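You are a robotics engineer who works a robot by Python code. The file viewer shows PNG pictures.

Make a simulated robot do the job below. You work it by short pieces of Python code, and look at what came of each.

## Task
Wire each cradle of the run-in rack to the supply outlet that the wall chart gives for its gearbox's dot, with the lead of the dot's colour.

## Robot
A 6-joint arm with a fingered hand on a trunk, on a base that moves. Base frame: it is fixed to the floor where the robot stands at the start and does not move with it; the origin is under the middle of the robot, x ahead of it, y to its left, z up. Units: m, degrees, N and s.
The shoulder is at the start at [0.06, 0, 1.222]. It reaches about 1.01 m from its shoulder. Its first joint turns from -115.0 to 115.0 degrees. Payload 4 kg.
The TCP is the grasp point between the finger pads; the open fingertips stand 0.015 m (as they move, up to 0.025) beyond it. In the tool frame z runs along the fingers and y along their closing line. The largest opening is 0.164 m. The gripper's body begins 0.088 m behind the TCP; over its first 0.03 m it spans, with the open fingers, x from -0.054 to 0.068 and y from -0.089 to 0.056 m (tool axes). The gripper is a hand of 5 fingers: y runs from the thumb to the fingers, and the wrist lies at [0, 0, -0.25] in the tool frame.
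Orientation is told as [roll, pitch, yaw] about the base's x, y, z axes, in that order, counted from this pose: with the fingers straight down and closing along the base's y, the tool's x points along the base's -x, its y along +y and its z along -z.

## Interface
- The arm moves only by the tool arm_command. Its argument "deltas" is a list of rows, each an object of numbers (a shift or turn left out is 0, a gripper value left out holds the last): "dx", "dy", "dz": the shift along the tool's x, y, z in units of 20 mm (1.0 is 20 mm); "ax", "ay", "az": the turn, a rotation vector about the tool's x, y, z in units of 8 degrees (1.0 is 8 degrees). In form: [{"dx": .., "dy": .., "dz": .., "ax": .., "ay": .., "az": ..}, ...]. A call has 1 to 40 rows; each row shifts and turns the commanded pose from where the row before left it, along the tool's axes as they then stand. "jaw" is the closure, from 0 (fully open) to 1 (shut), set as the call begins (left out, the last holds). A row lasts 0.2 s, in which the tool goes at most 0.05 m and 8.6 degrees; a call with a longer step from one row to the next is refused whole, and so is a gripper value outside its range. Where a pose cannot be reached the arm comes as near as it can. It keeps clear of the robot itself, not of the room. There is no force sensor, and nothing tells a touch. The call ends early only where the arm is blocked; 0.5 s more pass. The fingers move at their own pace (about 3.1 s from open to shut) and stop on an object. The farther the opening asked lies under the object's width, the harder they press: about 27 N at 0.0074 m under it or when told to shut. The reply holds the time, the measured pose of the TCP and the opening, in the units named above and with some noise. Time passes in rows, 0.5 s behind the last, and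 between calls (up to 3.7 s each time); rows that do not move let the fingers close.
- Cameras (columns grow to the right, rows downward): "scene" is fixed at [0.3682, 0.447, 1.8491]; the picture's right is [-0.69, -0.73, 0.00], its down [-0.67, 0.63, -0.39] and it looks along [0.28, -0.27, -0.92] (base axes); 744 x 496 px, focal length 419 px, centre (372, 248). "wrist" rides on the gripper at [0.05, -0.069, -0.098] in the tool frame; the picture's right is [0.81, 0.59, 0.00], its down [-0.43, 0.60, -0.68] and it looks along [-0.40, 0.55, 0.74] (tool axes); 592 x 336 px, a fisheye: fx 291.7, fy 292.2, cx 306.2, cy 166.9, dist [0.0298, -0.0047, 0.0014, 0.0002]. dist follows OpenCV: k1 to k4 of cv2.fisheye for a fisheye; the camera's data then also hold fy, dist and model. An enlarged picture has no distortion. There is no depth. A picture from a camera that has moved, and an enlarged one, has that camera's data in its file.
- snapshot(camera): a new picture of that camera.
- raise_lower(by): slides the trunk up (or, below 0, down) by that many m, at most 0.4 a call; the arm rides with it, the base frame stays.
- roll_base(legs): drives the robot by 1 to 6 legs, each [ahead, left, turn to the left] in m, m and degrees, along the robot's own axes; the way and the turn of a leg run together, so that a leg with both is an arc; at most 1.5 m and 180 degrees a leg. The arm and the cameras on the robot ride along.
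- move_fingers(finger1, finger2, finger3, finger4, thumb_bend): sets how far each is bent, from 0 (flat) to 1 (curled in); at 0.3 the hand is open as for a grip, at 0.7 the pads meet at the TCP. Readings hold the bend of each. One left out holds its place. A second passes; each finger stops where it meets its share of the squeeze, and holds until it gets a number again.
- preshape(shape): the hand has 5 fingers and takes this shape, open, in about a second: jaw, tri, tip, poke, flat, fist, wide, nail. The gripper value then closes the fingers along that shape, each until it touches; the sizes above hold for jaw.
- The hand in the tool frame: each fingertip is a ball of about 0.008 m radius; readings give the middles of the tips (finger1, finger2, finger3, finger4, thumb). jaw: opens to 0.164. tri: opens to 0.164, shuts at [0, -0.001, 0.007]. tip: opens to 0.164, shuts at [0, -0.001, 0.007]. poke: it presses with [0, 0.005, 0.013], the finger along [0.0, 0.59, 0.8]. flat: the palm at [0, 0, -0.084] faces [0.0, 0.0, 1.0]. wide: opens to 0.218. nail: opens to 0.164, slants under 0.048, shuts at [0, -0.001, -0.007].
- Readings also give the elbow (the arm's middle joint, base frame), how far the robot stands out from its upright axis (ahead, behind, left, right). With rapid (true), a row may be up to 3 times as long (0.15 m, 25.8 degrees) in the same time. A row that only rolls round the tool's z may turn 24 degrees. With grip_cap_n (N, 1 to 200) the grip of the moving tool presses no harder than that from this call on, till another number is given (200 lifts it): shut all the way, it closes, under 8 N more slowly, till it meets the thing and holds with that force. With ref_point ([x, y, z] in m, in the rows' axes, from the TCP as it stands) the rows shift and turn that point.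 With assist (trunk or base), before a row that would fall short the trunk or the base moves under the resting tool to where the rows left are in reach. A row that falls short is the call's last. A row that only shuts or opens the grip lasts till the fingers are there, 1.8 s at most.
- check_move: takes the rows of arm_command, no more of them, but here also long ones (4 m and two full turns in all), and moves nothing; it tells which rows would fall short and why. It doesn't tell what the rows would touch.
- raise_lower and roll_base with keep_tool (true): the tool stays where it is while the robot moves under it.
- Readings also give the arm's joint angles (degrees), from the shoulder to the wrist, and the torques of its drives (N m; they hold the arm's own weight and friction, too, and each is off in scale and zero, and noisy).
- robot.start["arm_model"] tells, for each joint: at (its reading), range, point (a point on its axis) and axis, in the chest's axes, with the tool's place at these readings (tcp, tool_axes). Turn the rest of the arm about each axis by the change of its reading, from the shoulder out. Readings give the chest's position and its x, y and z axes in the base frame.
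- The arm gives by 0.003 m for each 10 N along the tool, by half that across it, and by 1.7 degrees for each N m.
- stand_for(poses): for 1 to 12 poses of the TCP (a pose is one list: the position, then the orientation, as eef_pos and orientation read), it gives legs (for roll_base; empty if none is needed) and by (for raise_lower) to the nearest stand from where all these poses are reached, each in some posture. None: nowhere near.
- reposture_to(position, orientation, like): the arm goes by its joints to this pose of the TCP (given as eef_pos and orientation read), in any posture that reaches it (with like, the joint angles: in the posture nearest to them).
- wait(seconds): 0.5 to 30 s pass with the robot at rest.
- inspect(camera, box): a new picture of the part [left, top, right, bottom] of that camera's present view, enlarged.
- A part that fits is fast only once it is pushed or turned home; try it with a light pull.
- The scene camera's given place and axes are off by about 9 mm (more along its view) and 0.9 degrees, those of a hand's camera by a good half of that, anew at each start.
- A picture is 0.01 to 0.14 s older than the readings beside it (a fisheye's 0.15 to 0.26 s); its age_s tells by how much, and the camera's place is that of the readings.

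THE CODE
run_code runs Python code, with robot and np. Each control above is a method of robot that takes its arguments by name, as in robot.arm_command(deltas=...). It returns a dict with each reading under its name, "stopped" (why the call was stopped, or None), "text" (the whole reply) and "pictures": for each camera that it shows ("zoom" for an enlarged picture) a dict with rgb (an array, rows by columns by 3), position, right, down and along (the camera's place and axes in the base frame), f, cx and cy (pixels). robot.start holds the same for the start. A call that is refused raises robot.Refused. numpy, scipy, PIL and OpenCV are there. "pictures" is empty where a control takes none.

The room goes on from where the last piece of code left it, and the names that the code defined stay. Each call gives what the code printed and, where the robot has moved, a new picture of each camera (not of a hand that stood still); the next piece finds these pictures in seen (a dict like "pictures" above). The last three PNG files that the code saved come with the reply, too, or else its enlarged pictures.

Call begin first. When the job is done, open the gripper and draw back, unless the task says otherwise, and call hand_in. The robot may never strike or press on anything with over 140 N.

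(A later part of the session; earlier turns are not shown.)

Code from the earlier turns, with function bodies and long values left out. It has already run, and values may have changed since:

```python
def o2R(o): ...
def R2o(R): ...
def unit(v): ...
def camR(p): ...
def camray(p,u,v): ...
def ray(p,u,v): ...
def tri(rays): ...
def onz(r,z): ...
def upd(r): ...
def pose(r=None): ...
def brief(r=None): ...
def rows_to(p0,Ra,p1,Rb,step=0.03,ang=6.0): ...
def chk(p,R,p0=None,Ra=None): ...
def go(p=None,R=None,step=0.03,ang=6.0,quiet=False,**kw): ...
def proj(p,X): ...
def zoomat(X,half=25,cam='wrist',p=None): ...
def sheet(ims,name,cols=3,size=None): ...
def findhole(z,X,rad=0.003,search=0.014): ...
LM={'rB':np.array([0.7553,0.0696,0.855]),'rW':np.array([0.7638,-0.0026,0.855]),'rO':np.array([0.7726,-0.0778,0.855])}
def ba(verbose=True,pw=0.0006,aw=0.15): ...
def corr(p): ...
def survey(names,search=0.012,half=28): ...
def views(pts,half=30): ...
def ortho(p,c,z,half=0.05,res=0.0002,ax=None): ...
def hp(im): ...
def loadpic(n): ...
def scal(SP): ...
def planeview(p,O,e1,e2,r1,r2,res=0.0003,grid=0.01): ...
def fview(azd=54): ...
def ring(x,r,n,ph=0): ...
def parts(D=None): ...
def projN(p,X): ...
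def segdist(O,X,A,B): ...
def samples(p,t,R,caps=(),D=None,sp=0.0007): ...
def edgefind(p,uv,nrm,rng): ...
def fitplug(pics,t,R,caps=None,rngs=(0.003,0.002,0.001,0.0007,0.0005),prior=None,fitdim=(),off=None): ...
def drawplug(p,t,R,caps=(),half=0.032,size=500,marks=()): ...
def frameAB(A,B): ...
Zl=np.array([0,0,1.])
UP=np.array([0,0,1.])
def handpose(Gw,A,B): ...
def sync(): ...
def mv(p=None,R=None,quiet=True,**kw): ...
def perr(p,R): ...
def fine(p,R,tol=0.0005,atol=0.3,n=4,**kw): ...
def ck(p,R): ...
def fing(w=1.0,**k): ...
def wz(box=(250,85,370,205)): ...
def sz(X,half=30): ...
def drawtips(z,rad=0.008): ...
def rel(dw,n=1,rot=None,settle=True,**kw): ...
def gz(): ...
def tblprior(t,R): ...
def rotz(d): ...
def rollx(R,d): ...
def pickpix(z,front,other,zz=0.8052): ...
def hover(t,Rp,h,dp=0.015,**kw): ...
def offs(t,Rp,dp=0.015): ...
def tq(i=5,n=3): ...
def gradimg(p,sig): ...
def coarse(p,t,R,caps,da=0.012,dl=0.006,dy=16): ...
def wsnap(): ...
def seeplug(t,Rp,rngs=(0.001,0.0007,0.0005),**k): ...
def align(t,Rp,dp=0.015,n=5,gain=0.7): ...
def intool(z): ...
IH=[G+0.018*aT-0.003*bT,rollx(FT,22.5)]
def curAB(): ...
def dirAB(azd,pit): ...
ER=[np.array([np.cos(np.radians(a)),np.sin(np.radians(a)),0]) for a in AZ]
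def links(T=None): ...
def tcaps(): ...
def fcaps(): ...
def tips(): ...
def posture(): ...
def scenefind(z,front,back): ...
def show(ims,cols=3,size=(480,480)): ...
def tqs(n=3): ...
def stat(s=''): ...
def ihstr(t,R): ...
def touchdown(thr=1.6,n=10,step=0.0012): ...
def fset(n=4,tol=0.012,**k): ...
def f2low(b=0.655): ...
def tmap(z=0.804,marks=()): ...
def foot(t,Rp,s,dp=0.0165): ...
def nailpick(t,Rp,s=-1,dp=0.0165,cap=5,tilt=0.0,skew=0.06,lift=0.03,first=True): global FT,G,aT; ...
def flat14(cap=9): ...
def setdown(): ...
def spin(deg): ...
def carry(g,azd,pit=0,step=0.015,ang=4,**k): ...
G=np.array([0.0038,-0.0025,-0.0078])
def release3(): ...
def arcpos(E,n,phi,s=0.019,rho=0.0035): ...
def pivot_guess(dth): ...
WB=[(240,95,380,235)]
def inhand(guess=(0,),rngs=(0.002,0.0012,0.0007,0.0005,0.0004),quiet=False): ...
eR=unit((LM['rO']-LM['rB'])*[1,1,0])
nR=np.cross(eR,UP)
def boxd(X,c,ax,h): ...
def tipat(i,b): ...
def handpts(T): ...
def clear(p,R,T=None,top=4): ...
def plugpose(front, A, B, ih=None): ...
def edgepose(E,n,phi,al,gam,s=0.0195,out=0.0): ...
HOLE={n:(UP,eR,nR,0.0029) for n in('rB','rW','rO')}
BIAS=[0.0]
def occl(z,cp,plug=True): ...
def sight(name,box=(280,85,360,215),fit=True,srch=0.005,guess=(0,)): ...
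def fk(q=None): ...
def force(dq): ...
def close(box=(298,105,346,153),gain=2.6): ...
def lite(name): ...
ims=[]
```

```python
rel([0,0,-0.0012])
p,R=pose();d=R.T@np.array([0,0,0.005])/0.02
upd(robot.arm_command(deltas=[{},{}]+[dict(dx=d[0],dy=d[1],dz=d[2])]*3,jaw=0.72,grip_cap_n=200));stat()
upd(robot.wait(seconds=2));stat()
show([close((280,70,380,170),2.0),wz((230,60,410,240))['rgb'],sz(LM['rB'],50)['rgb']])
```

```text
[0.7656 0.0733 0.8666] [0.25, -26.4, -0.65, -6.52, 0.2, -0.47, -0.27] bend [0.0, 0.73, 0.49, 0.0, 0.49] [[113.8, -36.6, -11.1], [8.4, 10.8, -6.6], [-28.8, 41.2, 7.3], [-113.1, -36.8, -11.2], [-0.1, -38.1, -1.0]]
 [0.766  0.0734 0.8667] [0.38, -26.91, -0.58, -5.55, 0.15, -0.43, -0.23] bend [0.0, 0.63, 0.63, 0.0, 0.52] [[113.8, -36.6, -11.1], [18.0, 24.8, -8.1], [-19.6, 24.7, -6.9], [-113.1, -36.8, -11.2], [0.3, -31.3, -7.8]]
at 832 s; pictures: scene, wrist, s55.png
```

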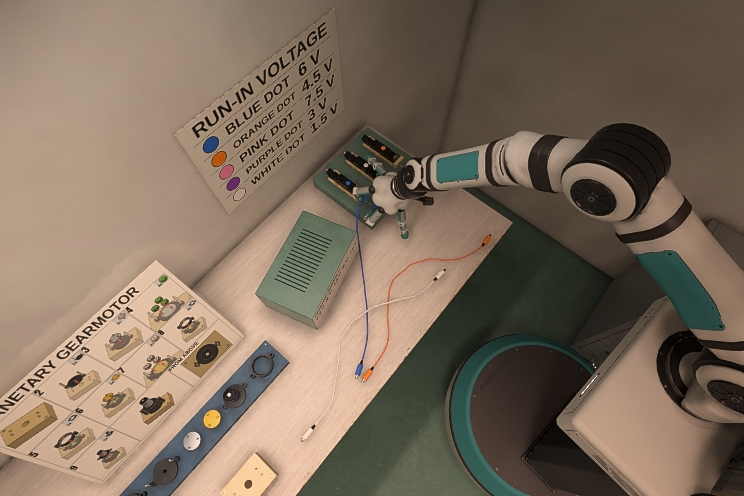

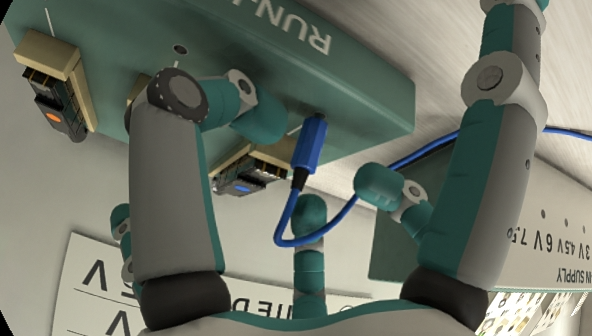

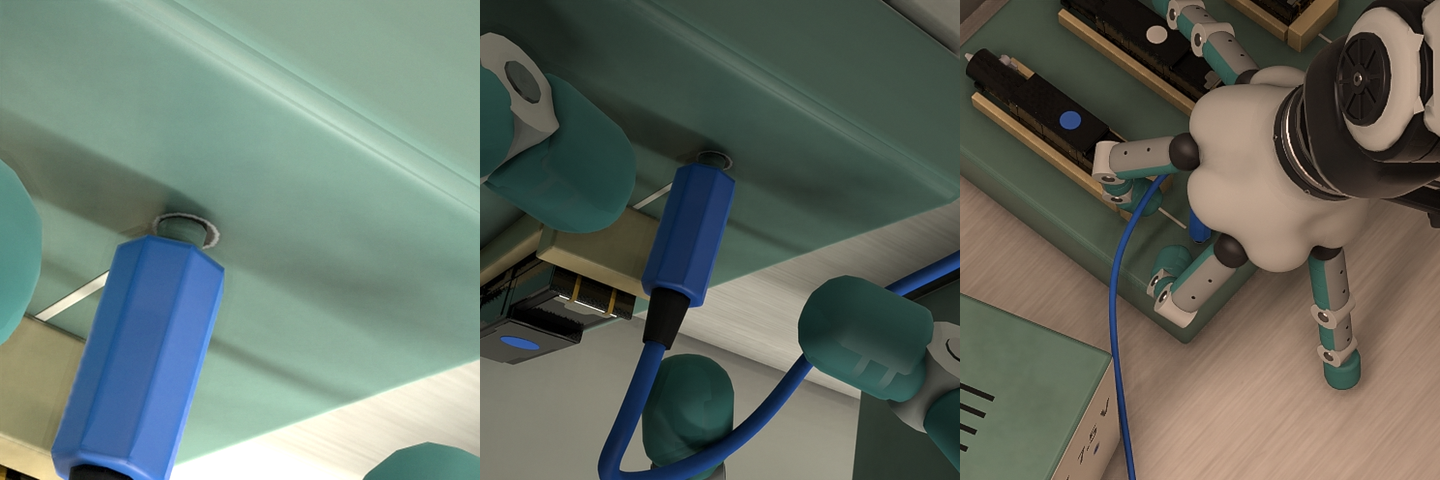

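```python
def standing(name,gap=0.004,fit0=None):
    # pose of a plug that stands in a socket, from the hand camera, with its pin tied to the hole
    n,e1,e2,rad=HOLE[name];z=corr(zoomat(LM[name]+0.018*n,62,p=wsnap()));cp=fcaps()
    def pr(t,R):
        a=R[:,0];x=t-a*((t-LM[name])@n)/(a@n)-LM[name];return np.array([x@e1/0.001,x@e2/0.001,a@e1/0.12,a@e2/0.12])
    best=None
    for g in ([gap] if fit0 else [0.0,0.003,0.006]):
      for ro in (0,22):
        t_,R_=fit0 or (LM[name]+g*n,rollx(frameAB(-n,e2),ro));t_,R_=fitplug([z],t_,R_,[cp],rngs=(0.003,0.002,0.0012,0.0007,0.0005),prior=pr)
        sm=samples(z,t_,R_,cp);uv=projN(z,t_+np.array([o[5] for o in sm])@R_.T);s_,g_=edgefind(z,uv,np.array([o[4] for o in sm]),2.5);sc=np.sqrt(g_).mean()
        if best is None or sc>best[0]: best=(sc,t_,R_)
    _,t_,R_=best;a=R_[:,0];d=t_-LM[name]
    print(f"standing: gap {d@n*1000:.1f} e1 {d@e1*1000:.1f} e2 {d@e2*1000:.1f} lean e1 {np.degrees(a@e1):.1f} e2 {np.degrees(a@e2):.1f} sc {best[0]:.1f}")
    return t_,R_,drawplug(z,t_,R_,cp,marks=[LM[name]])
tp,Rq,im=standing('rB')
def chuckpose(c,A,B,tilt):
    # hand pose with the three-finger centre (regular posture) at c, axis `tilt` off the plug toward B on finger 1's side
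    th=np.radians(90-tilt);F=frameAB(np.cos(th)*ER[0]+np.sin(th)*Zl,ER[0]);R=frameAB(A,B)@F.T;return c-R@np.array([0,0,0.007]),R
T=np.array([tipat(0,0),tipat(1,.665),tipat(2,.665),tipat(3,0),tipat(4,.665)])
for tl in (5,10,15): print(tl,clear(*chuckpose(LM['rB']+[0,0,0.016],-UP,nR,tl),T))
p,R=chuckpose(tp-0.020*Rq[:,0],-UP,nR,8);mv(p,R,step=0.003,ang=2.5)
fset(4,finger2=0.61,finger3=0.61,thumb_bend=0.61);stat()
tp,Rq,im2=standing('rB',fit0=(tp,Rq));p,R=pose();print(R.T@(tp-0.020*Rq[:,0]-p))
show([im,im2,sz(LM['rB'],50)['rgb']])
```

```text
standing: gap 5.8 e1 -0.0 e2 0.5 lean e1 -4.7 e2 1.8 sc 4.8
5 [('f3-cradlerB', 0.2), ('f4-cradlerW', 2.6), ('f2-rack', 6.0), ('th-rack', 6.0)]
10 [('f3-cradlerB', 2.2), ('f2-rack', 5.6), ('th-rack', 5.6), ('f3-rack', 8.6)]
15 [('f3-cradlerB', 4.4), ('f2-rack', 5.2), ('th-rack', 5.2), ('f3-rack', 9.6)]
 [0.7645 0.0734 0.8767] [0.72, -28.69, -0.94, -6.78, 0.05, -0.17, -0.23] bend [0.0, 0.61, 0.61, 0.0, 0.61] [[113.8, -36.6, -11.1], [14.8, 20.2, 6.1], [-14.6, 20.8, 6.2], [-113.1, -36.8, -11.2], [0.3, -26.2, 7.0]]
standing: gap 7.3 e1 1.7 e2 1.1 lean e1 -4.6 e2 1.7 sc 4.9
[-0.0006 -0.0035  0.0051]
at 844 s; pictures: scene, wrist, s56.png
```

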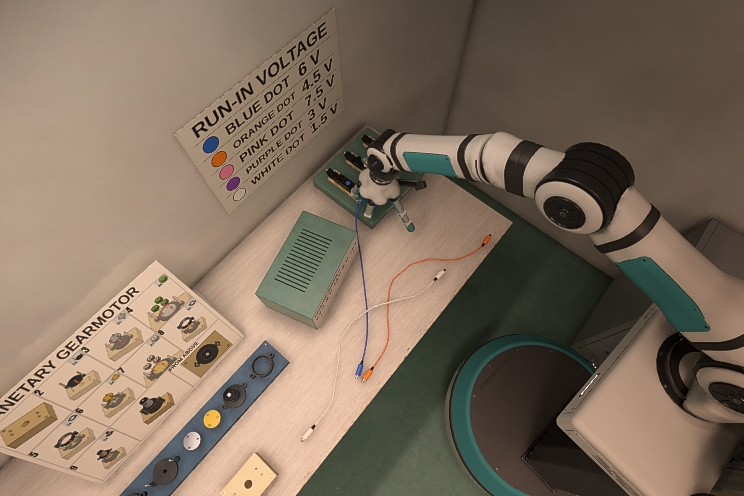

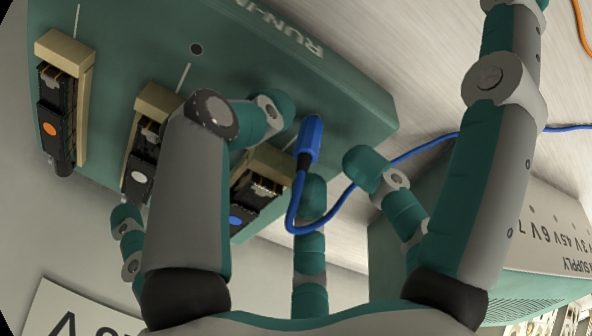

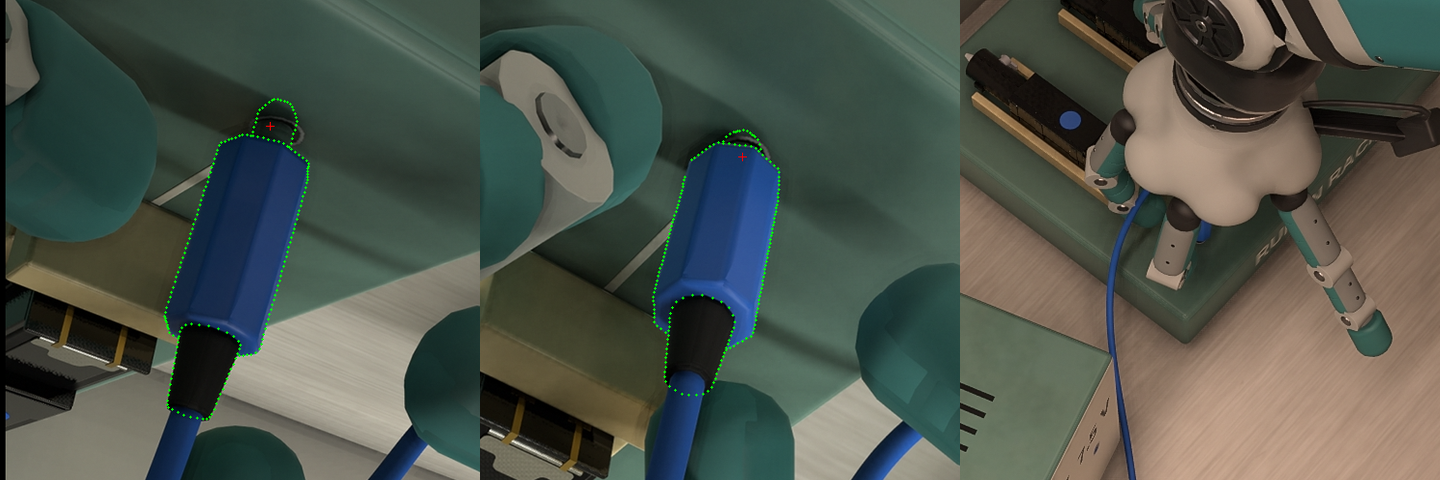

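```python
p,R=pose();rel(R@np.array([-0.0005,-0.0025,0]))
fset(3,finger2=0.64,finger3=0.64,thumb_bend=0.64)
tp,Rq,im=standing('rB',fit0=(tp,Rq));p,R=pose();print(R.T@(tp-0.020*Rq[:,0]-p))
IH[:]=[R.T@(tp-p),R.T@Rq];G=np.array([0,0,0.007])
q0=tqs(4)
upd(robot.move_fingers(finger2=0.73,finger3=0.73,thumb_bend=0.73));upd(robot.wait(seconds=2));stat()
WB[0]=(255,85,375,205)
f=lite('rB');show([im,inhand(),close((280,90,360,170),2.0)])
```

```text
standing: gap 5.9 e1 1.5 e2 0.3 lean e1 -4.5 e2 1.7 sc 4.7
[ 0.0002 -0.0004  0.0057]
 [0.77   0.0731 0.8631] [1.96, -28.95, -0.91, -6.83, -0.28, -0.36, -0.24] bend [0.0, 0.62, 0.68, 0.0, 0.74] [[113.8, -36.6, -11.1], [12.6, 17.1, 11.3], [-8.7, 6.9, 6.6], [-113.1, -36.8, -11.2], [-0.4, 1.9, 0.7]]
gap 4.0 front e1 -1.1 e2 0.4 | lean e1 -8.8 e2 -9.6 | ih [ 3.5  2.1 28.7] theta 81.2 grip 21.8 F [-0.9  1.7 -0.2] dq [ 0.85 -0.29 -0.58 -0.34 -0.19  0.03]
front [ 1.2  6.7 36.1] tip [ 0.3  8.4 44.9] axis [-0.104  0.188  0.977] theta 77.6 | pinch from front 29.6 off 3.7 sc 2.3
at 854 s; pictures: scene, wrist, s57.png
```

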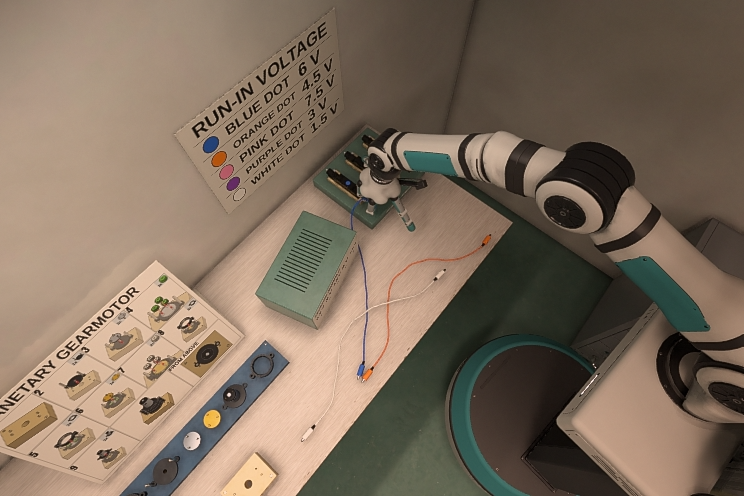

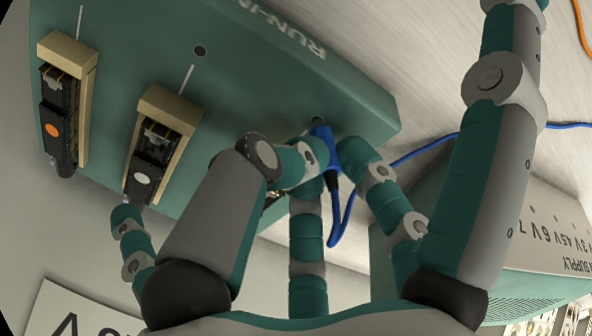

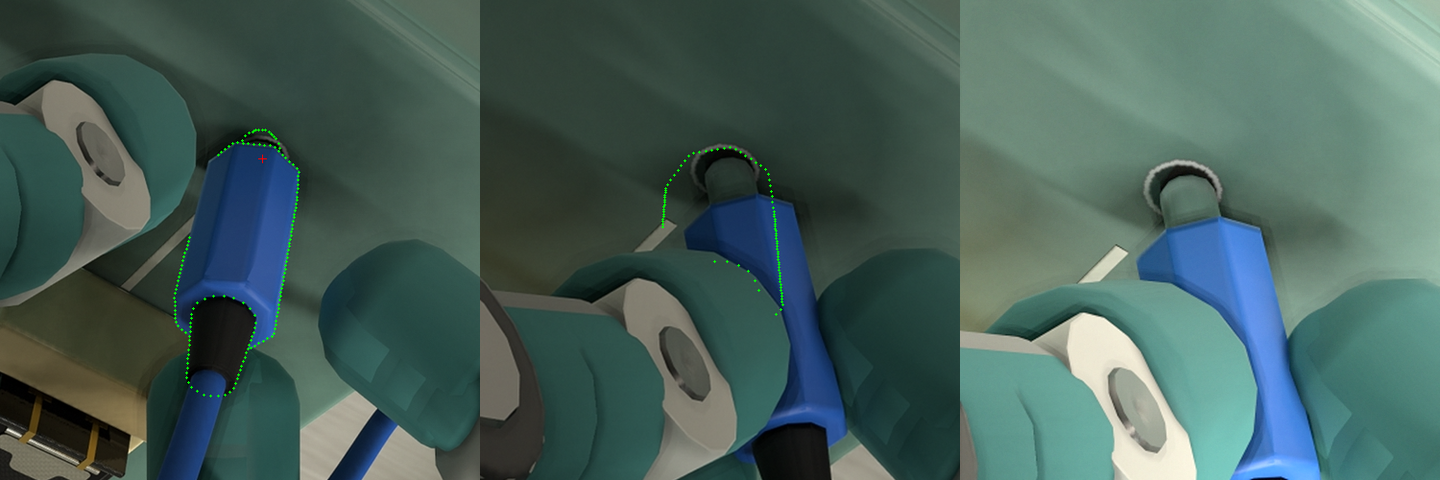

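```python
def multifit(z,cp,starts,prior=None,rngs=(0.003,0.002,0.0012,0.0007,0.0005)):
    out=[]
    for t_,R_ in starts:
        try:
            t_,R_=fitplug([z],t_,R_,[cp],rngs=rngs,prior=prior)
            sm=samples(z,t_,R_,cp);uv=projN(z,t_+np.array([o[5] for o in sm])@R_.T);s_,g_=edgefind(z,uv,np.array([o[4] for o in sm]),2.5);out.append((np.sqrt(g_).mean(),t_,R_))
        except Exception as e: print('skip',e)
    return sorted(out,key=lambda x:-x[0])
z=intool(wz((265,95,385,215)));p,R=pose();Hh=R.T@(LM['rB']-p);print('hole in tool',Hh*1000)
cp=[c for i,c in enumerate(tcaps()) if i//3 in(0,4)]
starts=[]
for ly in (25,35,45):
  for lx in (-10,5):
    a=unit([np.tan(np.radians(lx)),-np.tan(np.radians(ly)),1]);starts.append((Hh-0.008*a,frameAB(a,[1,0,0])))
res=multifit(z,cp,starts)
for r_ in res[:3]: print(round(r_[0],2),ihstr(*r_[1:]),R@r_[2][:,0])
show([drawplug(z,*r_[1:],cp,marks=[Hh]) for r_ in res[:2]]+[sz(LM['rB'],35)['rgb']],3,(590,590))
```

```text
hole in tool [ 3.473   1.1626 32.7708]
5.26 front [ 5.2  4.6 24.9] tip [ 6.   0.8 33. ] axis [ 0.095 -0.417  0.904] theta 64.7 [-0.0491 -0.3729 -0.9266]
5.26 front [ 5.2  4.6 24.8] tip [ 6.   0.8 33. ] axis [ 0.095 -0.417  0.904] theta 64.7 [-0.0491 -0.3732 -0.9264]
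3.04 front [-1.1 13.4 41.6] tip [-0.8  8.2 49. ] axis [ 0.033 -0.578  0.816] theta 54.7 [-0.0301 -0.5443 -0.8384]
at 854 s; pictures: s58.png
```

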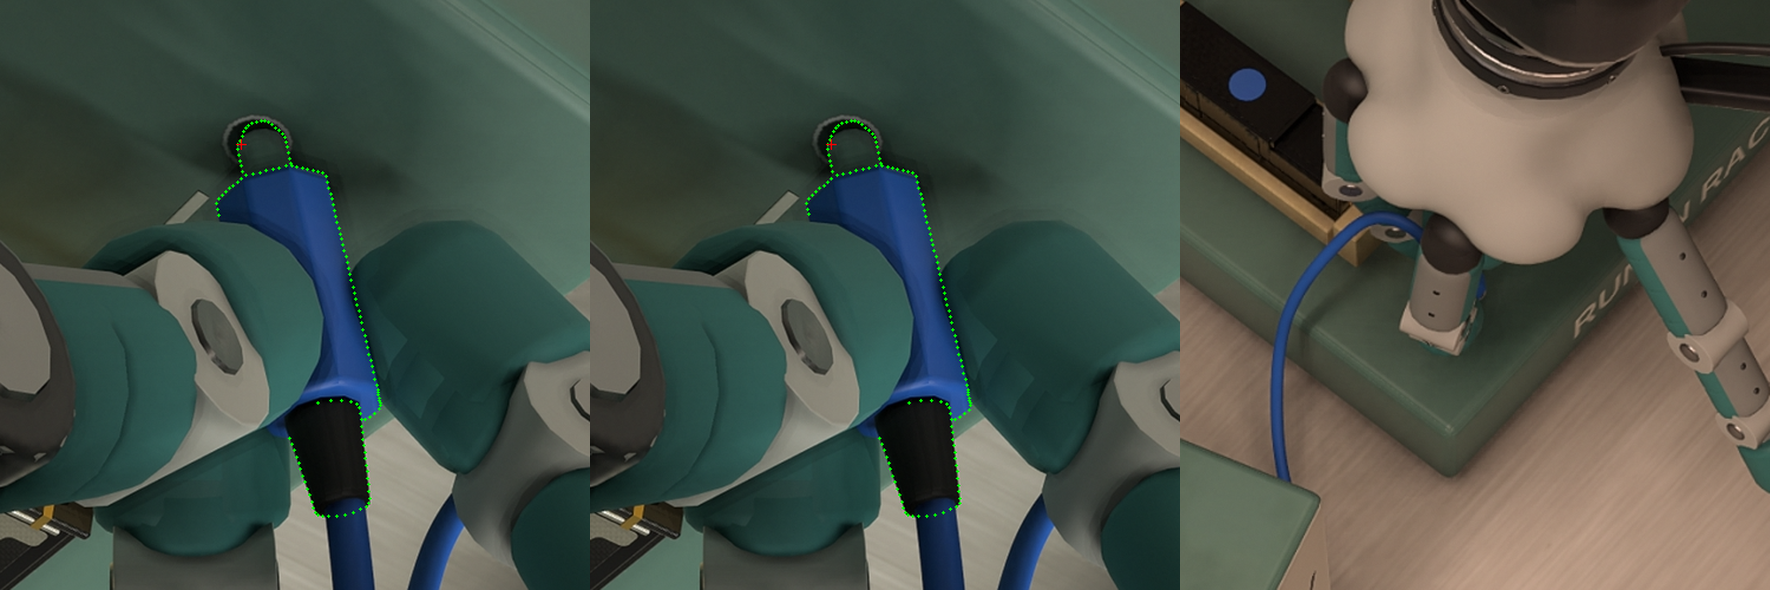

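```python
IH[:]=res[0][1:]
def tcaps_front(): return [c for i,c in enumerate(tcaps_all()) if i//3 in(0,4)]
tcaps_all=tcaps;tcaps=tcaps_front
WB[0]=(265,95,385,215)
rel([0,0,0.012],4);stat();ims=[inhand()]
def plugpose(front,A,B,ih=None,side=None):
    t_,R_=ih or IH;a=R_[:,0];F=frameAB(a,ER[0] if side is None else side);R=frameAB(A,B)@F.T;return np.array(front)-R@t_,R
for sa in (-90,-75,-60,-45):
    sd=np.array([np.cos(np.radians(sa)),np.sin(np.radians(sa)),0]);p,R=plugpose(LM['rB'],-UP,nR,side=sd);print(sa,clear(p,R),ck(p+[0,0,0.03],R))
show(ims)
```

```text
[0.7722 0.0732 0.8756] [0.75, -28.98, -0.74, -7.21, 0.08, -0.2, -0.25] bend [0.0, 0.62, 0.68, 0.0, 0.75] [[113.8, -36.6, -11.1], [13.5, 15.8, 11.0], [-8.7, 6.9, 6.6], [-113.1, -36.8, -11.2], [-0.4, 1.9, 0.7]]
front [ 4.4  2.3 23.5] tip [ 4.5 -2.  31.4] axis [ 0.015 -0.481  0.876] theta 61.2 | pinch from front 13.4 off 0.3 sc 4.9
-90 [('f1-supply', 2.8), ('f3-rack', 7.7), ('f2-rack', 7.8), ('th-rack', 8.3)] every row is in reach
-75 [('f4-rack', 3.9), ('f3-rack', 7.7), ('f2-rack', 7.8), ('th-rack', 8.0)] every row is in reach
-60 [('f4-cradlerO', 3.4), ('f4-rack', 3.9), ('f3-rack', 7.7), ('f2-rack', 7.8)] every row is in reach
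-45 [('f4-rack', 3.9), ('f4-cradlerW', 4.9), ('f4-cradlerO', 6.3), ('f3-rack', 7.7)] every row is in reach
at 855 s; pictures: scene, wrist, s59.png
```

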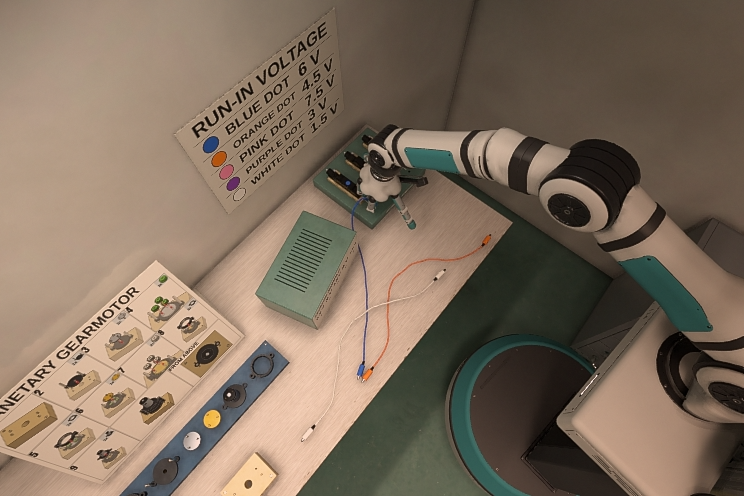

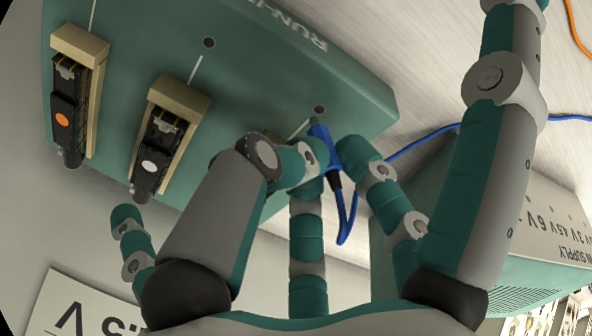

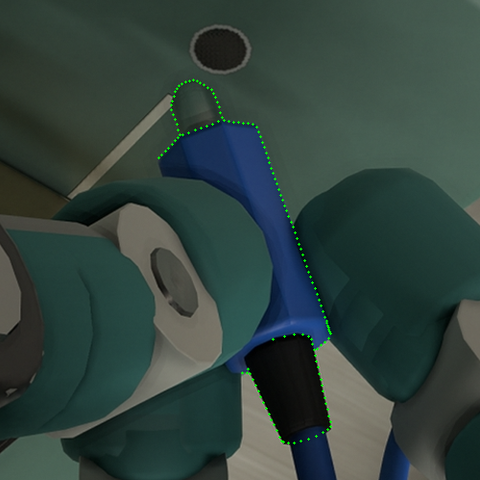

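```python
sd=np.array([np.cos(np.radians(-80)),np.sin(np.radians(-80)),0]);print(clear(*plugpose(LM['rB'],-UP,nR,side=sd)))
rel([0,0,0.04],4)
mv(*plugpose(LM['rB']+[0,0,0.06],-UP,nR,side=sd),step=0.005,ang=3);upd(robot.wait(seconds=0.5));ims=[inhand()]
mv(*plugpose(LM['rB']+[0,0,0.017],-UP,nR,side=sd),step=0.008);upd(robot.wait(seconds=0.5))
SB=[(275,90,365,210)]
o=sight('rB',box=SB[0]);ims.append(o['im'])
rel(o['lat']*0.8+[0,0,-0.003],2);o=sight('rB',box=SB[0]);ims.append(o['im'])
show(ims,3,(590,590))
```

```text
[('f4-rack', 3.9), ('f3-rack', 7.7), ('f2-rack', 7.8), ('th-rack', 8.2)]
front [ 4.2  2.3 23.8] tip [ 4.3 -2.2 31.6] axis [ 0.003 -0.497  0.868] theta 60.2 | pinch from front 13.4 off 0.3 sc 4.9
h 8.4 off e1 -0.7 e2 -0.4 | lean e1 -0.0 e2 0.1 | hole score 35/40 dev [ 0.3 -2.1] | theta 60.2 grip 13.5 | tq [0.52, -26.26, -1.04, -5.74, 0.2, -0.32, -0.16]
h 6.2 off e1 -0.4 e2 -0.1 | lean e1 0.1 e2 -0.0 | hole score 33/40 dev [ 0.  -2.7] | theta 60.2 grip 13.5 | tq [0.28, -26.29, -0.79, -5.53, 0.16, -0.37, -0.22]
at 865 s; pictures: scene, wrist, s60.png
```

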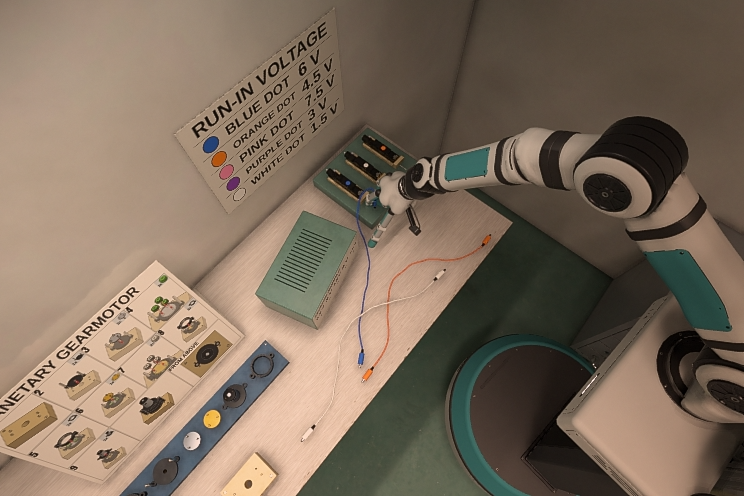

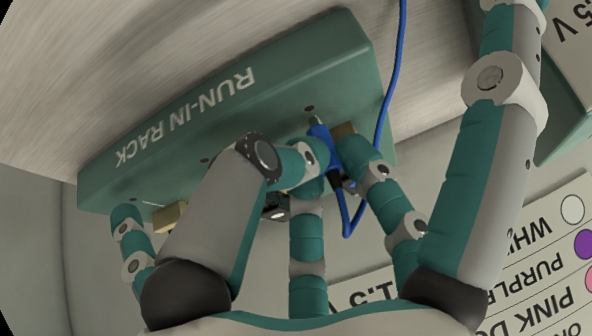

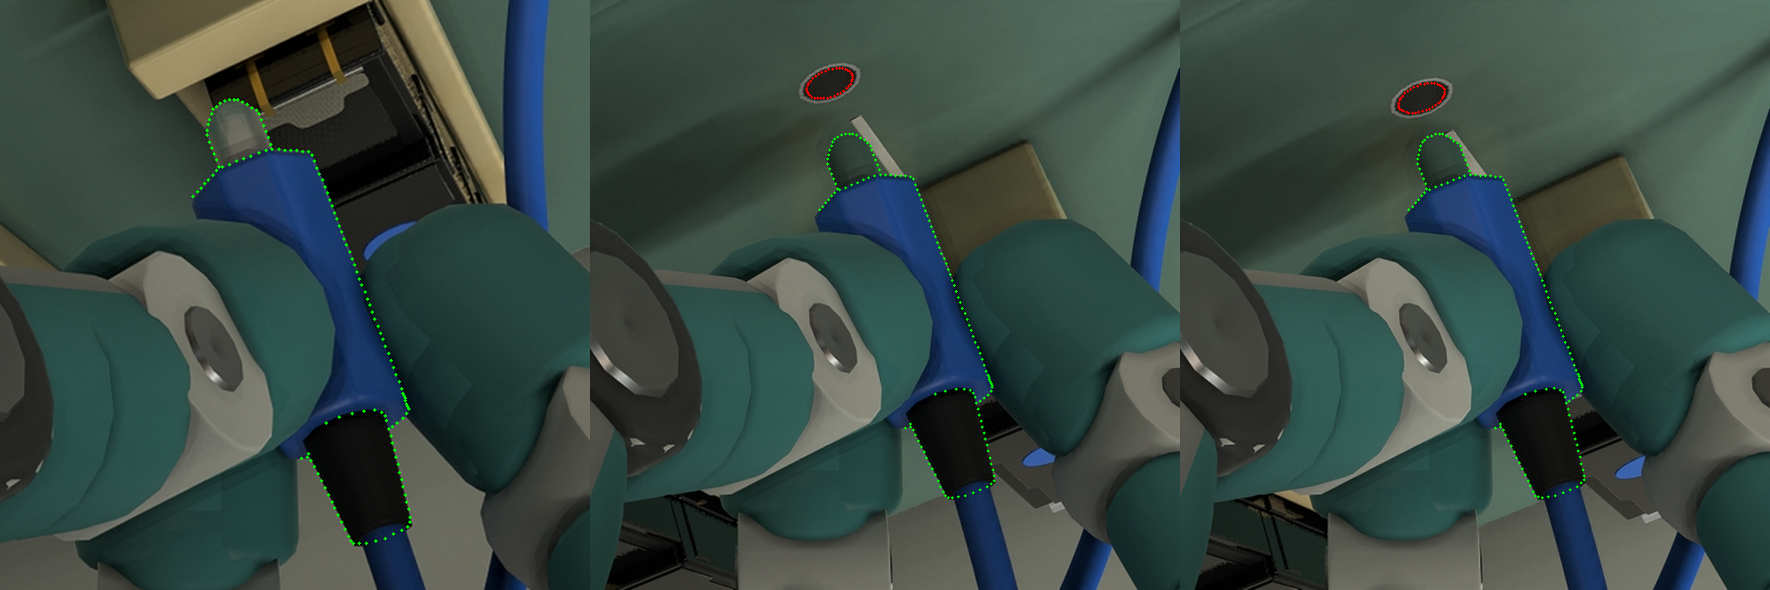

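```python
BIAS[0]=0.0008
def lite(name):
    z=intool(wz(SB[0]));cp=tcaps();IH[:]=fitplug([z],IH[0],IH[1],[cp],rngs=(0.0012,0.0007,0.0005,0.0004));p,R=pose()
    n,e1,e2,rad=HOLE[name];a=IH[1][:,0];fr=p+R@IH[0]-LM[name];aw=R@a
    print(f"gap {(fr@n-BIAS[0])*1000:.1f} front e1 {fr@e1*1000:.1f} e2 {fr@e2*1000:.1f} | lean e1 {np.degrees(aw@e1):.1f} e2 {np.degrees(aw@e2):.1f} | ih {np.round(IH[0]*1000,1)} theta {np.degrees(np.arcsin(a[2])):.1f}",end=' ')
    dq=tqs(3)-q0;f=force(dq);print('F n %.1f e1 %.1f e2 %.1f'%(f@n,f@e1,f@e2),'dq',np.round(dq[[0,1,3,4,5,6]],2));return f
def tipbox(half=24):
    z=intool(robot.snapshot(camera='wrist')['pictures']['wrist']);u=proj(z,IH[0]+0.003*IH[1][:,0]);return (int(u[0]-half),int(u[1]-half),int(u[0]+half),int(u[1]+half))
def approach(name,hstop=0.0016,n=8):
    global q0
    nn=HOLE[name][0];o=sight(name,box=SB[0]);ims=[]
    for i in range(n):
        if o['h']<hstop+0.0006 and np.linalg.norm(o['lat'])<0.0008: break
        rel(o['lat']*0.7-nn*np.clip(o['h']-hstop,0,0.002));o=sight(name,box=SB[0])
    q0=tqs(4);return o
o=approach('rB');CB=tipbox();ims=[o['im'],close(CB,2)]
for i in range(4):
    rel([0,0,-0.0012]);f=lite('rB');ims.append(close(CB,2))
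    if np.linalg.norm(f)>3: break
show(ims)
```

```text
h 5.4 off e1 -0.6 e2 1.1 | lean e1 0.1 e2 -0.1 | hole score 35/40 dev [-0.2 -1.5] | theta 60.3 grip 13.5 | tq [0.28, -26.29, -0.79, -5.53, 0.16, -0.37, -0.22]
h 2.2 off e1 0.2 e2 0.8 | lean e1 0.1 e2 -0.3 | hole score 28/33 dev [-0.6 -0.7] | theta 60.3 grip 13.5 | tq [0.58, -26.43, -1.03, -5.78, 0.15, -0.33, -0.23]
h 2.5 off e1 0.6 e2 -0.5 | lean e1 0.2 e2 -0.1 | hole score 26/31 dev [-0.2 -0.9] | theta 60.3 grip 13.5 | tq [0.64, -26.19, -0.95, -5.94, 0.2, -0.3, -0.18]
h 1.4 off e1 -0.4 e2 0.0 | lean e1 0.2 e2 -0.3 | hole score 28/28 dev [-0.2 -1.3] | theta 60.5 grip 13.6 | tq [0.82, -26.61, -1.05, -5.54, 0.21, -0.39, -0.17]
gap 8.2 front e1 0.3 e2 -0.9 | lean e1 -1.9 e2 2.7 | ih [ 4.6  2.  23.5] theta 57.8 F n 0.2 e1 -0.7 e2 -0.0 dq [ 0.61  0.25 -0.15 -0.01 -0.1  -0.01]
gap 9.5 front e1 -0.7 e2 0.1 | lean e1 -2.3 e2 3.9 | ih [ 4.8  1.9 23.4] theta 56.6 F n 1.5 e1 -0.3 e2 0.3 dq [ 0.17  0.93  0.3  -0.06 -0.02  0.02]
gap 7.8 front e1 -1.6 e2 -0.4 | lean e1 -1.3 e2 0.8 | ih [ 4.5  2.5 23.3] theta 59.5 F n 2.8 e1 -0.3 e2 -0.4 dq [ 0.31  2.15  1.05 -0.07  0.15  0.02]
gap 6.3 front e1 0.0 e2 0.1 | lean e1 -1.4 e2 2.3 | ih [ 4.5  2.3 23.2] theta 58.1 F n 3.1 e1 -0.1 e2 0.0 dq [ 0.04  2.22  0.89 -0.09  0.16  0.  ]
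at 880 s; pictures: scene, wrist, s61.png
```

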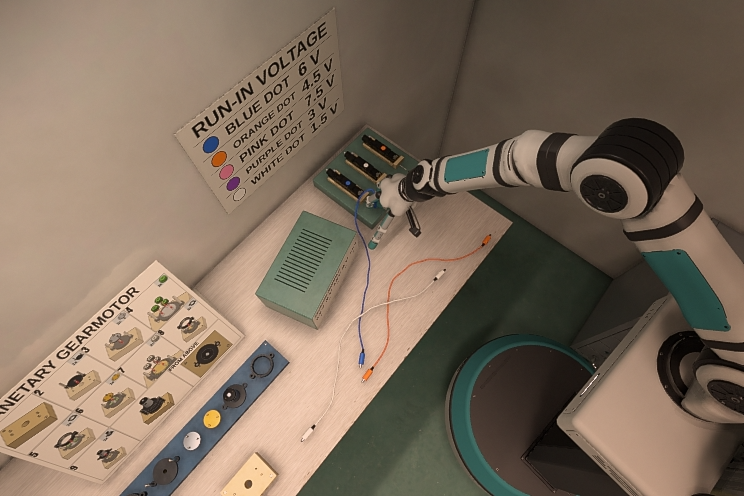

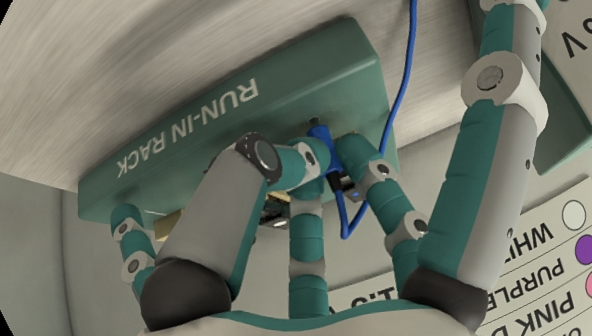

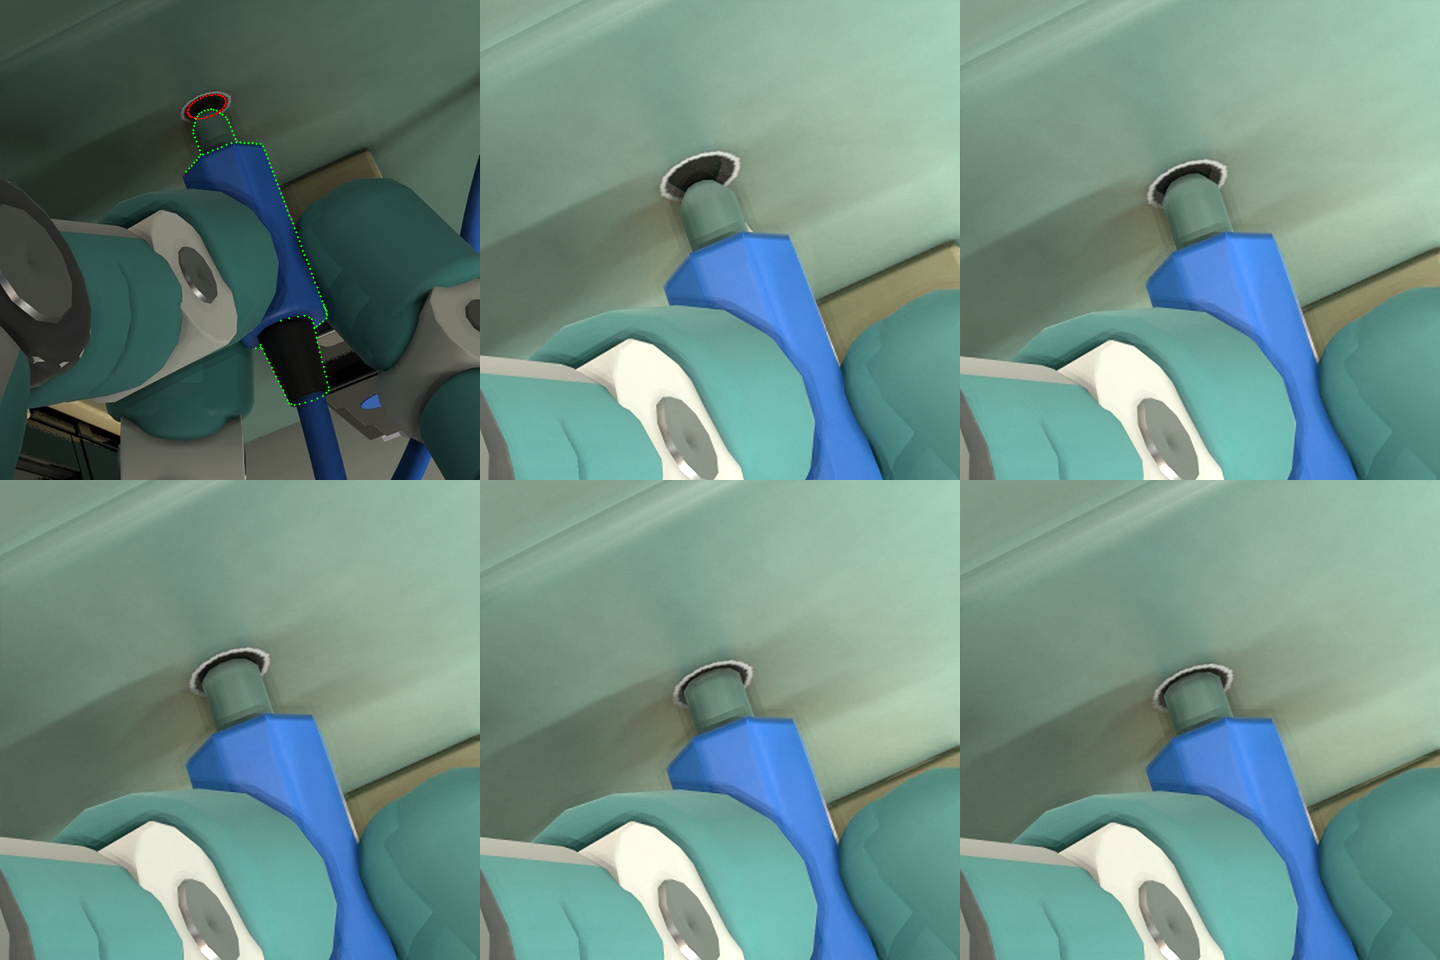

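```python
ims=[];g0=IH[0].copy()
for i in range(9):
    rel([0,0,-0.0016]);f=lite('rB');ims.append(close(CB,2))
    if f[2]>16 or np.linalg.norm(IH[0]-g0)>0.005: break
tips();show(ims,5,(360,360))
```

```text
gap 7.3 front e1 -1.0 e2 -0.9 | lean e1 -2.4 e2 2.7 | ih [ 4.7  2.5 22.9] theta 57.7 F n 4.6 e1 -0.7 e2 -0.1 dq [ 0.46  3.21  1.79 -0.12  0.11 -0.02]
gap 6.1 front e1 0.3 e2 -0.9 | lean e1 -4.2 e2 5.6 | ih [ 4.9  2.7 22.1] theta 54.9 F n 3.6 e1 -1.7 e2 -1.8 dq [ 1.37  3.31  1.96 -0.17  0.1  -0.01]
gap 5.4 front e1 0.2 e2 0.6 | lean e1 -1.9 e2 -4.0 | ih [ 4.4  2.  20.3] theta 64.1 F n 5.4 e1 -2.0 e2 -0.8 dq [ 1.44  4.06  2.29 -0.19 -0.02  0.01]
gap 5.6 front e1 0.1 e2 -1.3 | lean e1 -2.6 e2 -3.3 | ih [ 3.6  3.5 20.4] theta 63.4 F n 5.9 e1 -1.2 e2 -0.9 dq [ 0.93  4.53  2.41 -0.18  0.18  0.  ]
gap 6.1 front e1 0.0 e2 -0.0 | lean e1 -1.5 e2 -5.3 | ih [ 3.8  3.9 18. ] theta 65.3 F n 6.4 e1 -1.5 e2 -0.4 dq [ 1.14  4.62  2.58 -0.16  0.06 -0.02]
bend [0.0, 0.64, 0.69, 0.0, 0.69] [[113.8, -36.6, -11.1], [13.8, 12.1, 8.9], [-9.5, 4.6, 6.5], [-113.1, -36.8, -11.2], [-0.1, -8.8, 4.6]]
at 893 s; pictures: scene, wrist, s62.png
```

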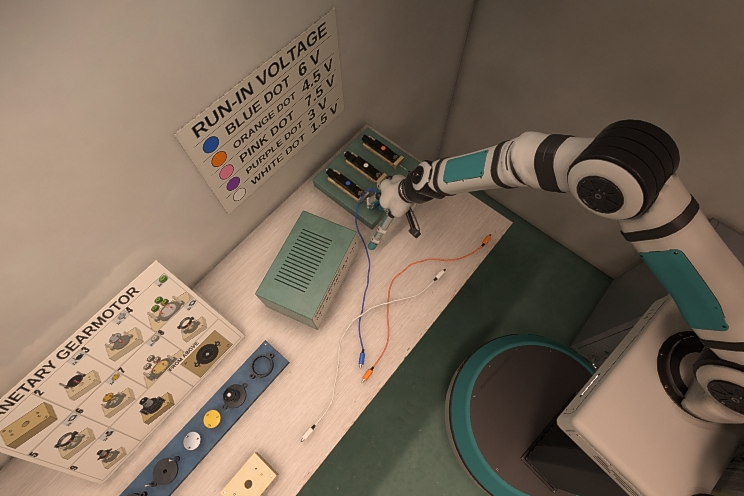

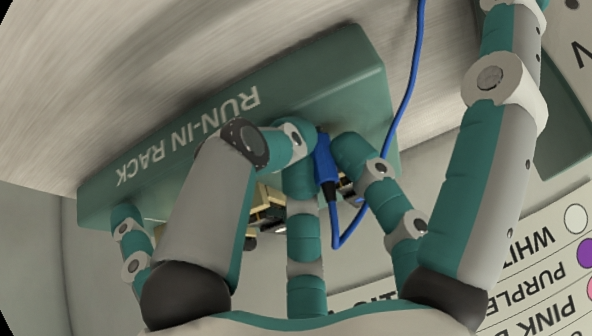

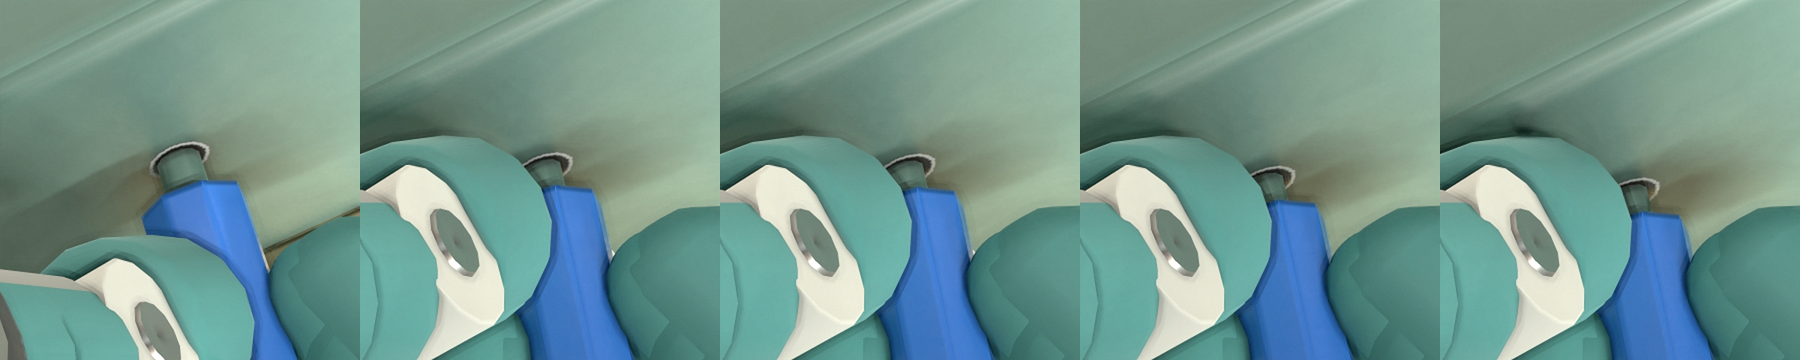

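```python
rel([0,0,0.0015]-0.001*nR);f=lite('rB')
fset(4,finger2=0.6,finger3=0.6,thumb_bend=0.6);stat()
rel([0,0,0.012],3)
tcaps=tcaps_all
tp,Rq,im=standing('rB');show([im,sz(LM['rB'],50)['rgb']])
```

```text
gap 5.4 front e1 0.8 e2 -1.1 | lean e1 -2.0 e2 -1.1 | ih [ 3.6  3.3 18.7] theta 61.4 F n 3.7 e1 -1.2 e2 -0.7 dq [ 0.91  2.89  1.48 -0.12  0.06 -0.  ]
 [0.7633 0.0672 0.8577] [1.54, -14.76, -1.09, 0.31, -0.23, 0.49, -0.25] bend [0.0, 0.6, 0.6, 0.0, 0.6] [[113.8, -36.6, -11.1], [17.6, 22.3, 7.2], [-16.7, 23.1, 7.2], [-113.1, -36.8, -11.2], [-0.8, -25.8, 4.8]]
standing: gap 7.9 e1 -0.7 e2 -1.2 lean e1 -5.5 e2 2.7 sc 4.7
at 902 s; pictures: scene, wrist, s63.png
```

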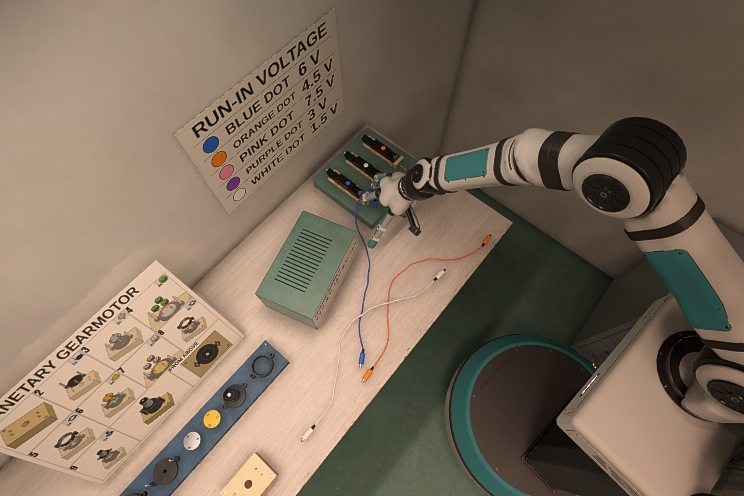

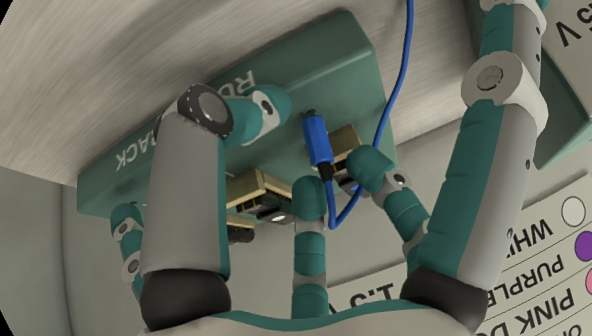

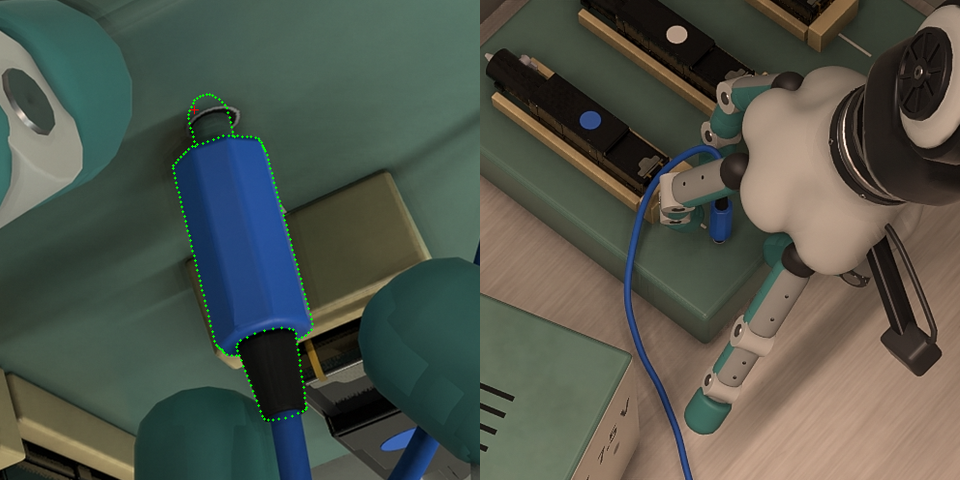

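```python
def ringpose(c,A,B,tilt,sa=-90,zc=-0.0077):
    sd=np.array([np.cos(np.radians(sa)),np.sin(np.radians(sa)),0]);th=np.radians(90-tilt)
    F=frameAB(np.cos(th)*sd+np.sin(th)*Zl,sd);R=frameAB(A,B)@F.T;return c-R@np.array([0,0,zc]),R
Tn=np.array([tipat(0,.26),0.011*ER[1]+[0,0,-.0077],0.011*ER[2]+[0,0,-.0077],tipat(3,.26),0.011*ER[4]+[0,0,-.0077]])
for sa in(-80,-90,-100): print(sa,clear(*ringpose(LM['rB']+[0,0,0.031],-UP,nR,3,sa),Tn))
c=LM['rB']+[0,0,0.0008+0.006+0.026+0.008]+0.0012*eR
p,R=ringpose(c,-UP,nR,3,-88)
rel([0,0,0.008],2)
mv(p+[0,0,0.008],R,step=0.003,ang=2.5)
upd(robot.arm_command(deltas=[{}]*10,jaw=0.8,grip_cap_n=200));stat()
mv(p,R,step=0.003);upd(robot.wait(seconds=0.5))
tp,Rq,im=standing('rB',fit0=(tp,Rq));p,R=pose();print('shoulder in tool',R.T@(tp-0.026*Rq[:,0]-p)*1000,'boot end',R.T@(tp-0.036*Rq[:,0]-p)*1000)
show([im,sz(LM['rB'],50)['rgb']])
```

```text
-80 [('f3-cradlerB', -1.6), ('f2-cradlerB', 3.6), ('f4-rack', 8.9), ('f1-supply', 16.9)]
-90 [('f3-cradlerB', 0.1), ('f2-cradlerB', 0.1), ('f4-rack', 8.0), ('f1-supply', 10.9)]
-100 [('f2-cradlerB', -1.6), ('f3-cradlerB', 3.6), ('f1-supply', 11.7), ('f4-rack', 12.8)]
 [0.7713 0.0734 0.8692] [0.16, -30.56, -0.74, -8.19, 0.52, -0.72, 0.1] bend [0.0, 0.68, 0.68, 0.0, 0.56] [[111.5, -36.2, -11.0], [14.0, 19.6, -7.2], [-13.7, 20.6, -6.7], [-112.0, -35.9, -10.3], [0.1, -23.7, -7.6]]
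standing: gap 6.5 e1 0.6 e2 -0.1 lean e1 -5.1 e2 1.7 sc 4.9
shoulder in tool [-3.2175  2.4332  2.4311] boot end [-4.0776  3.1963 -7.5026]
at 910 s; pictures: scene, wrist, s64.png
```

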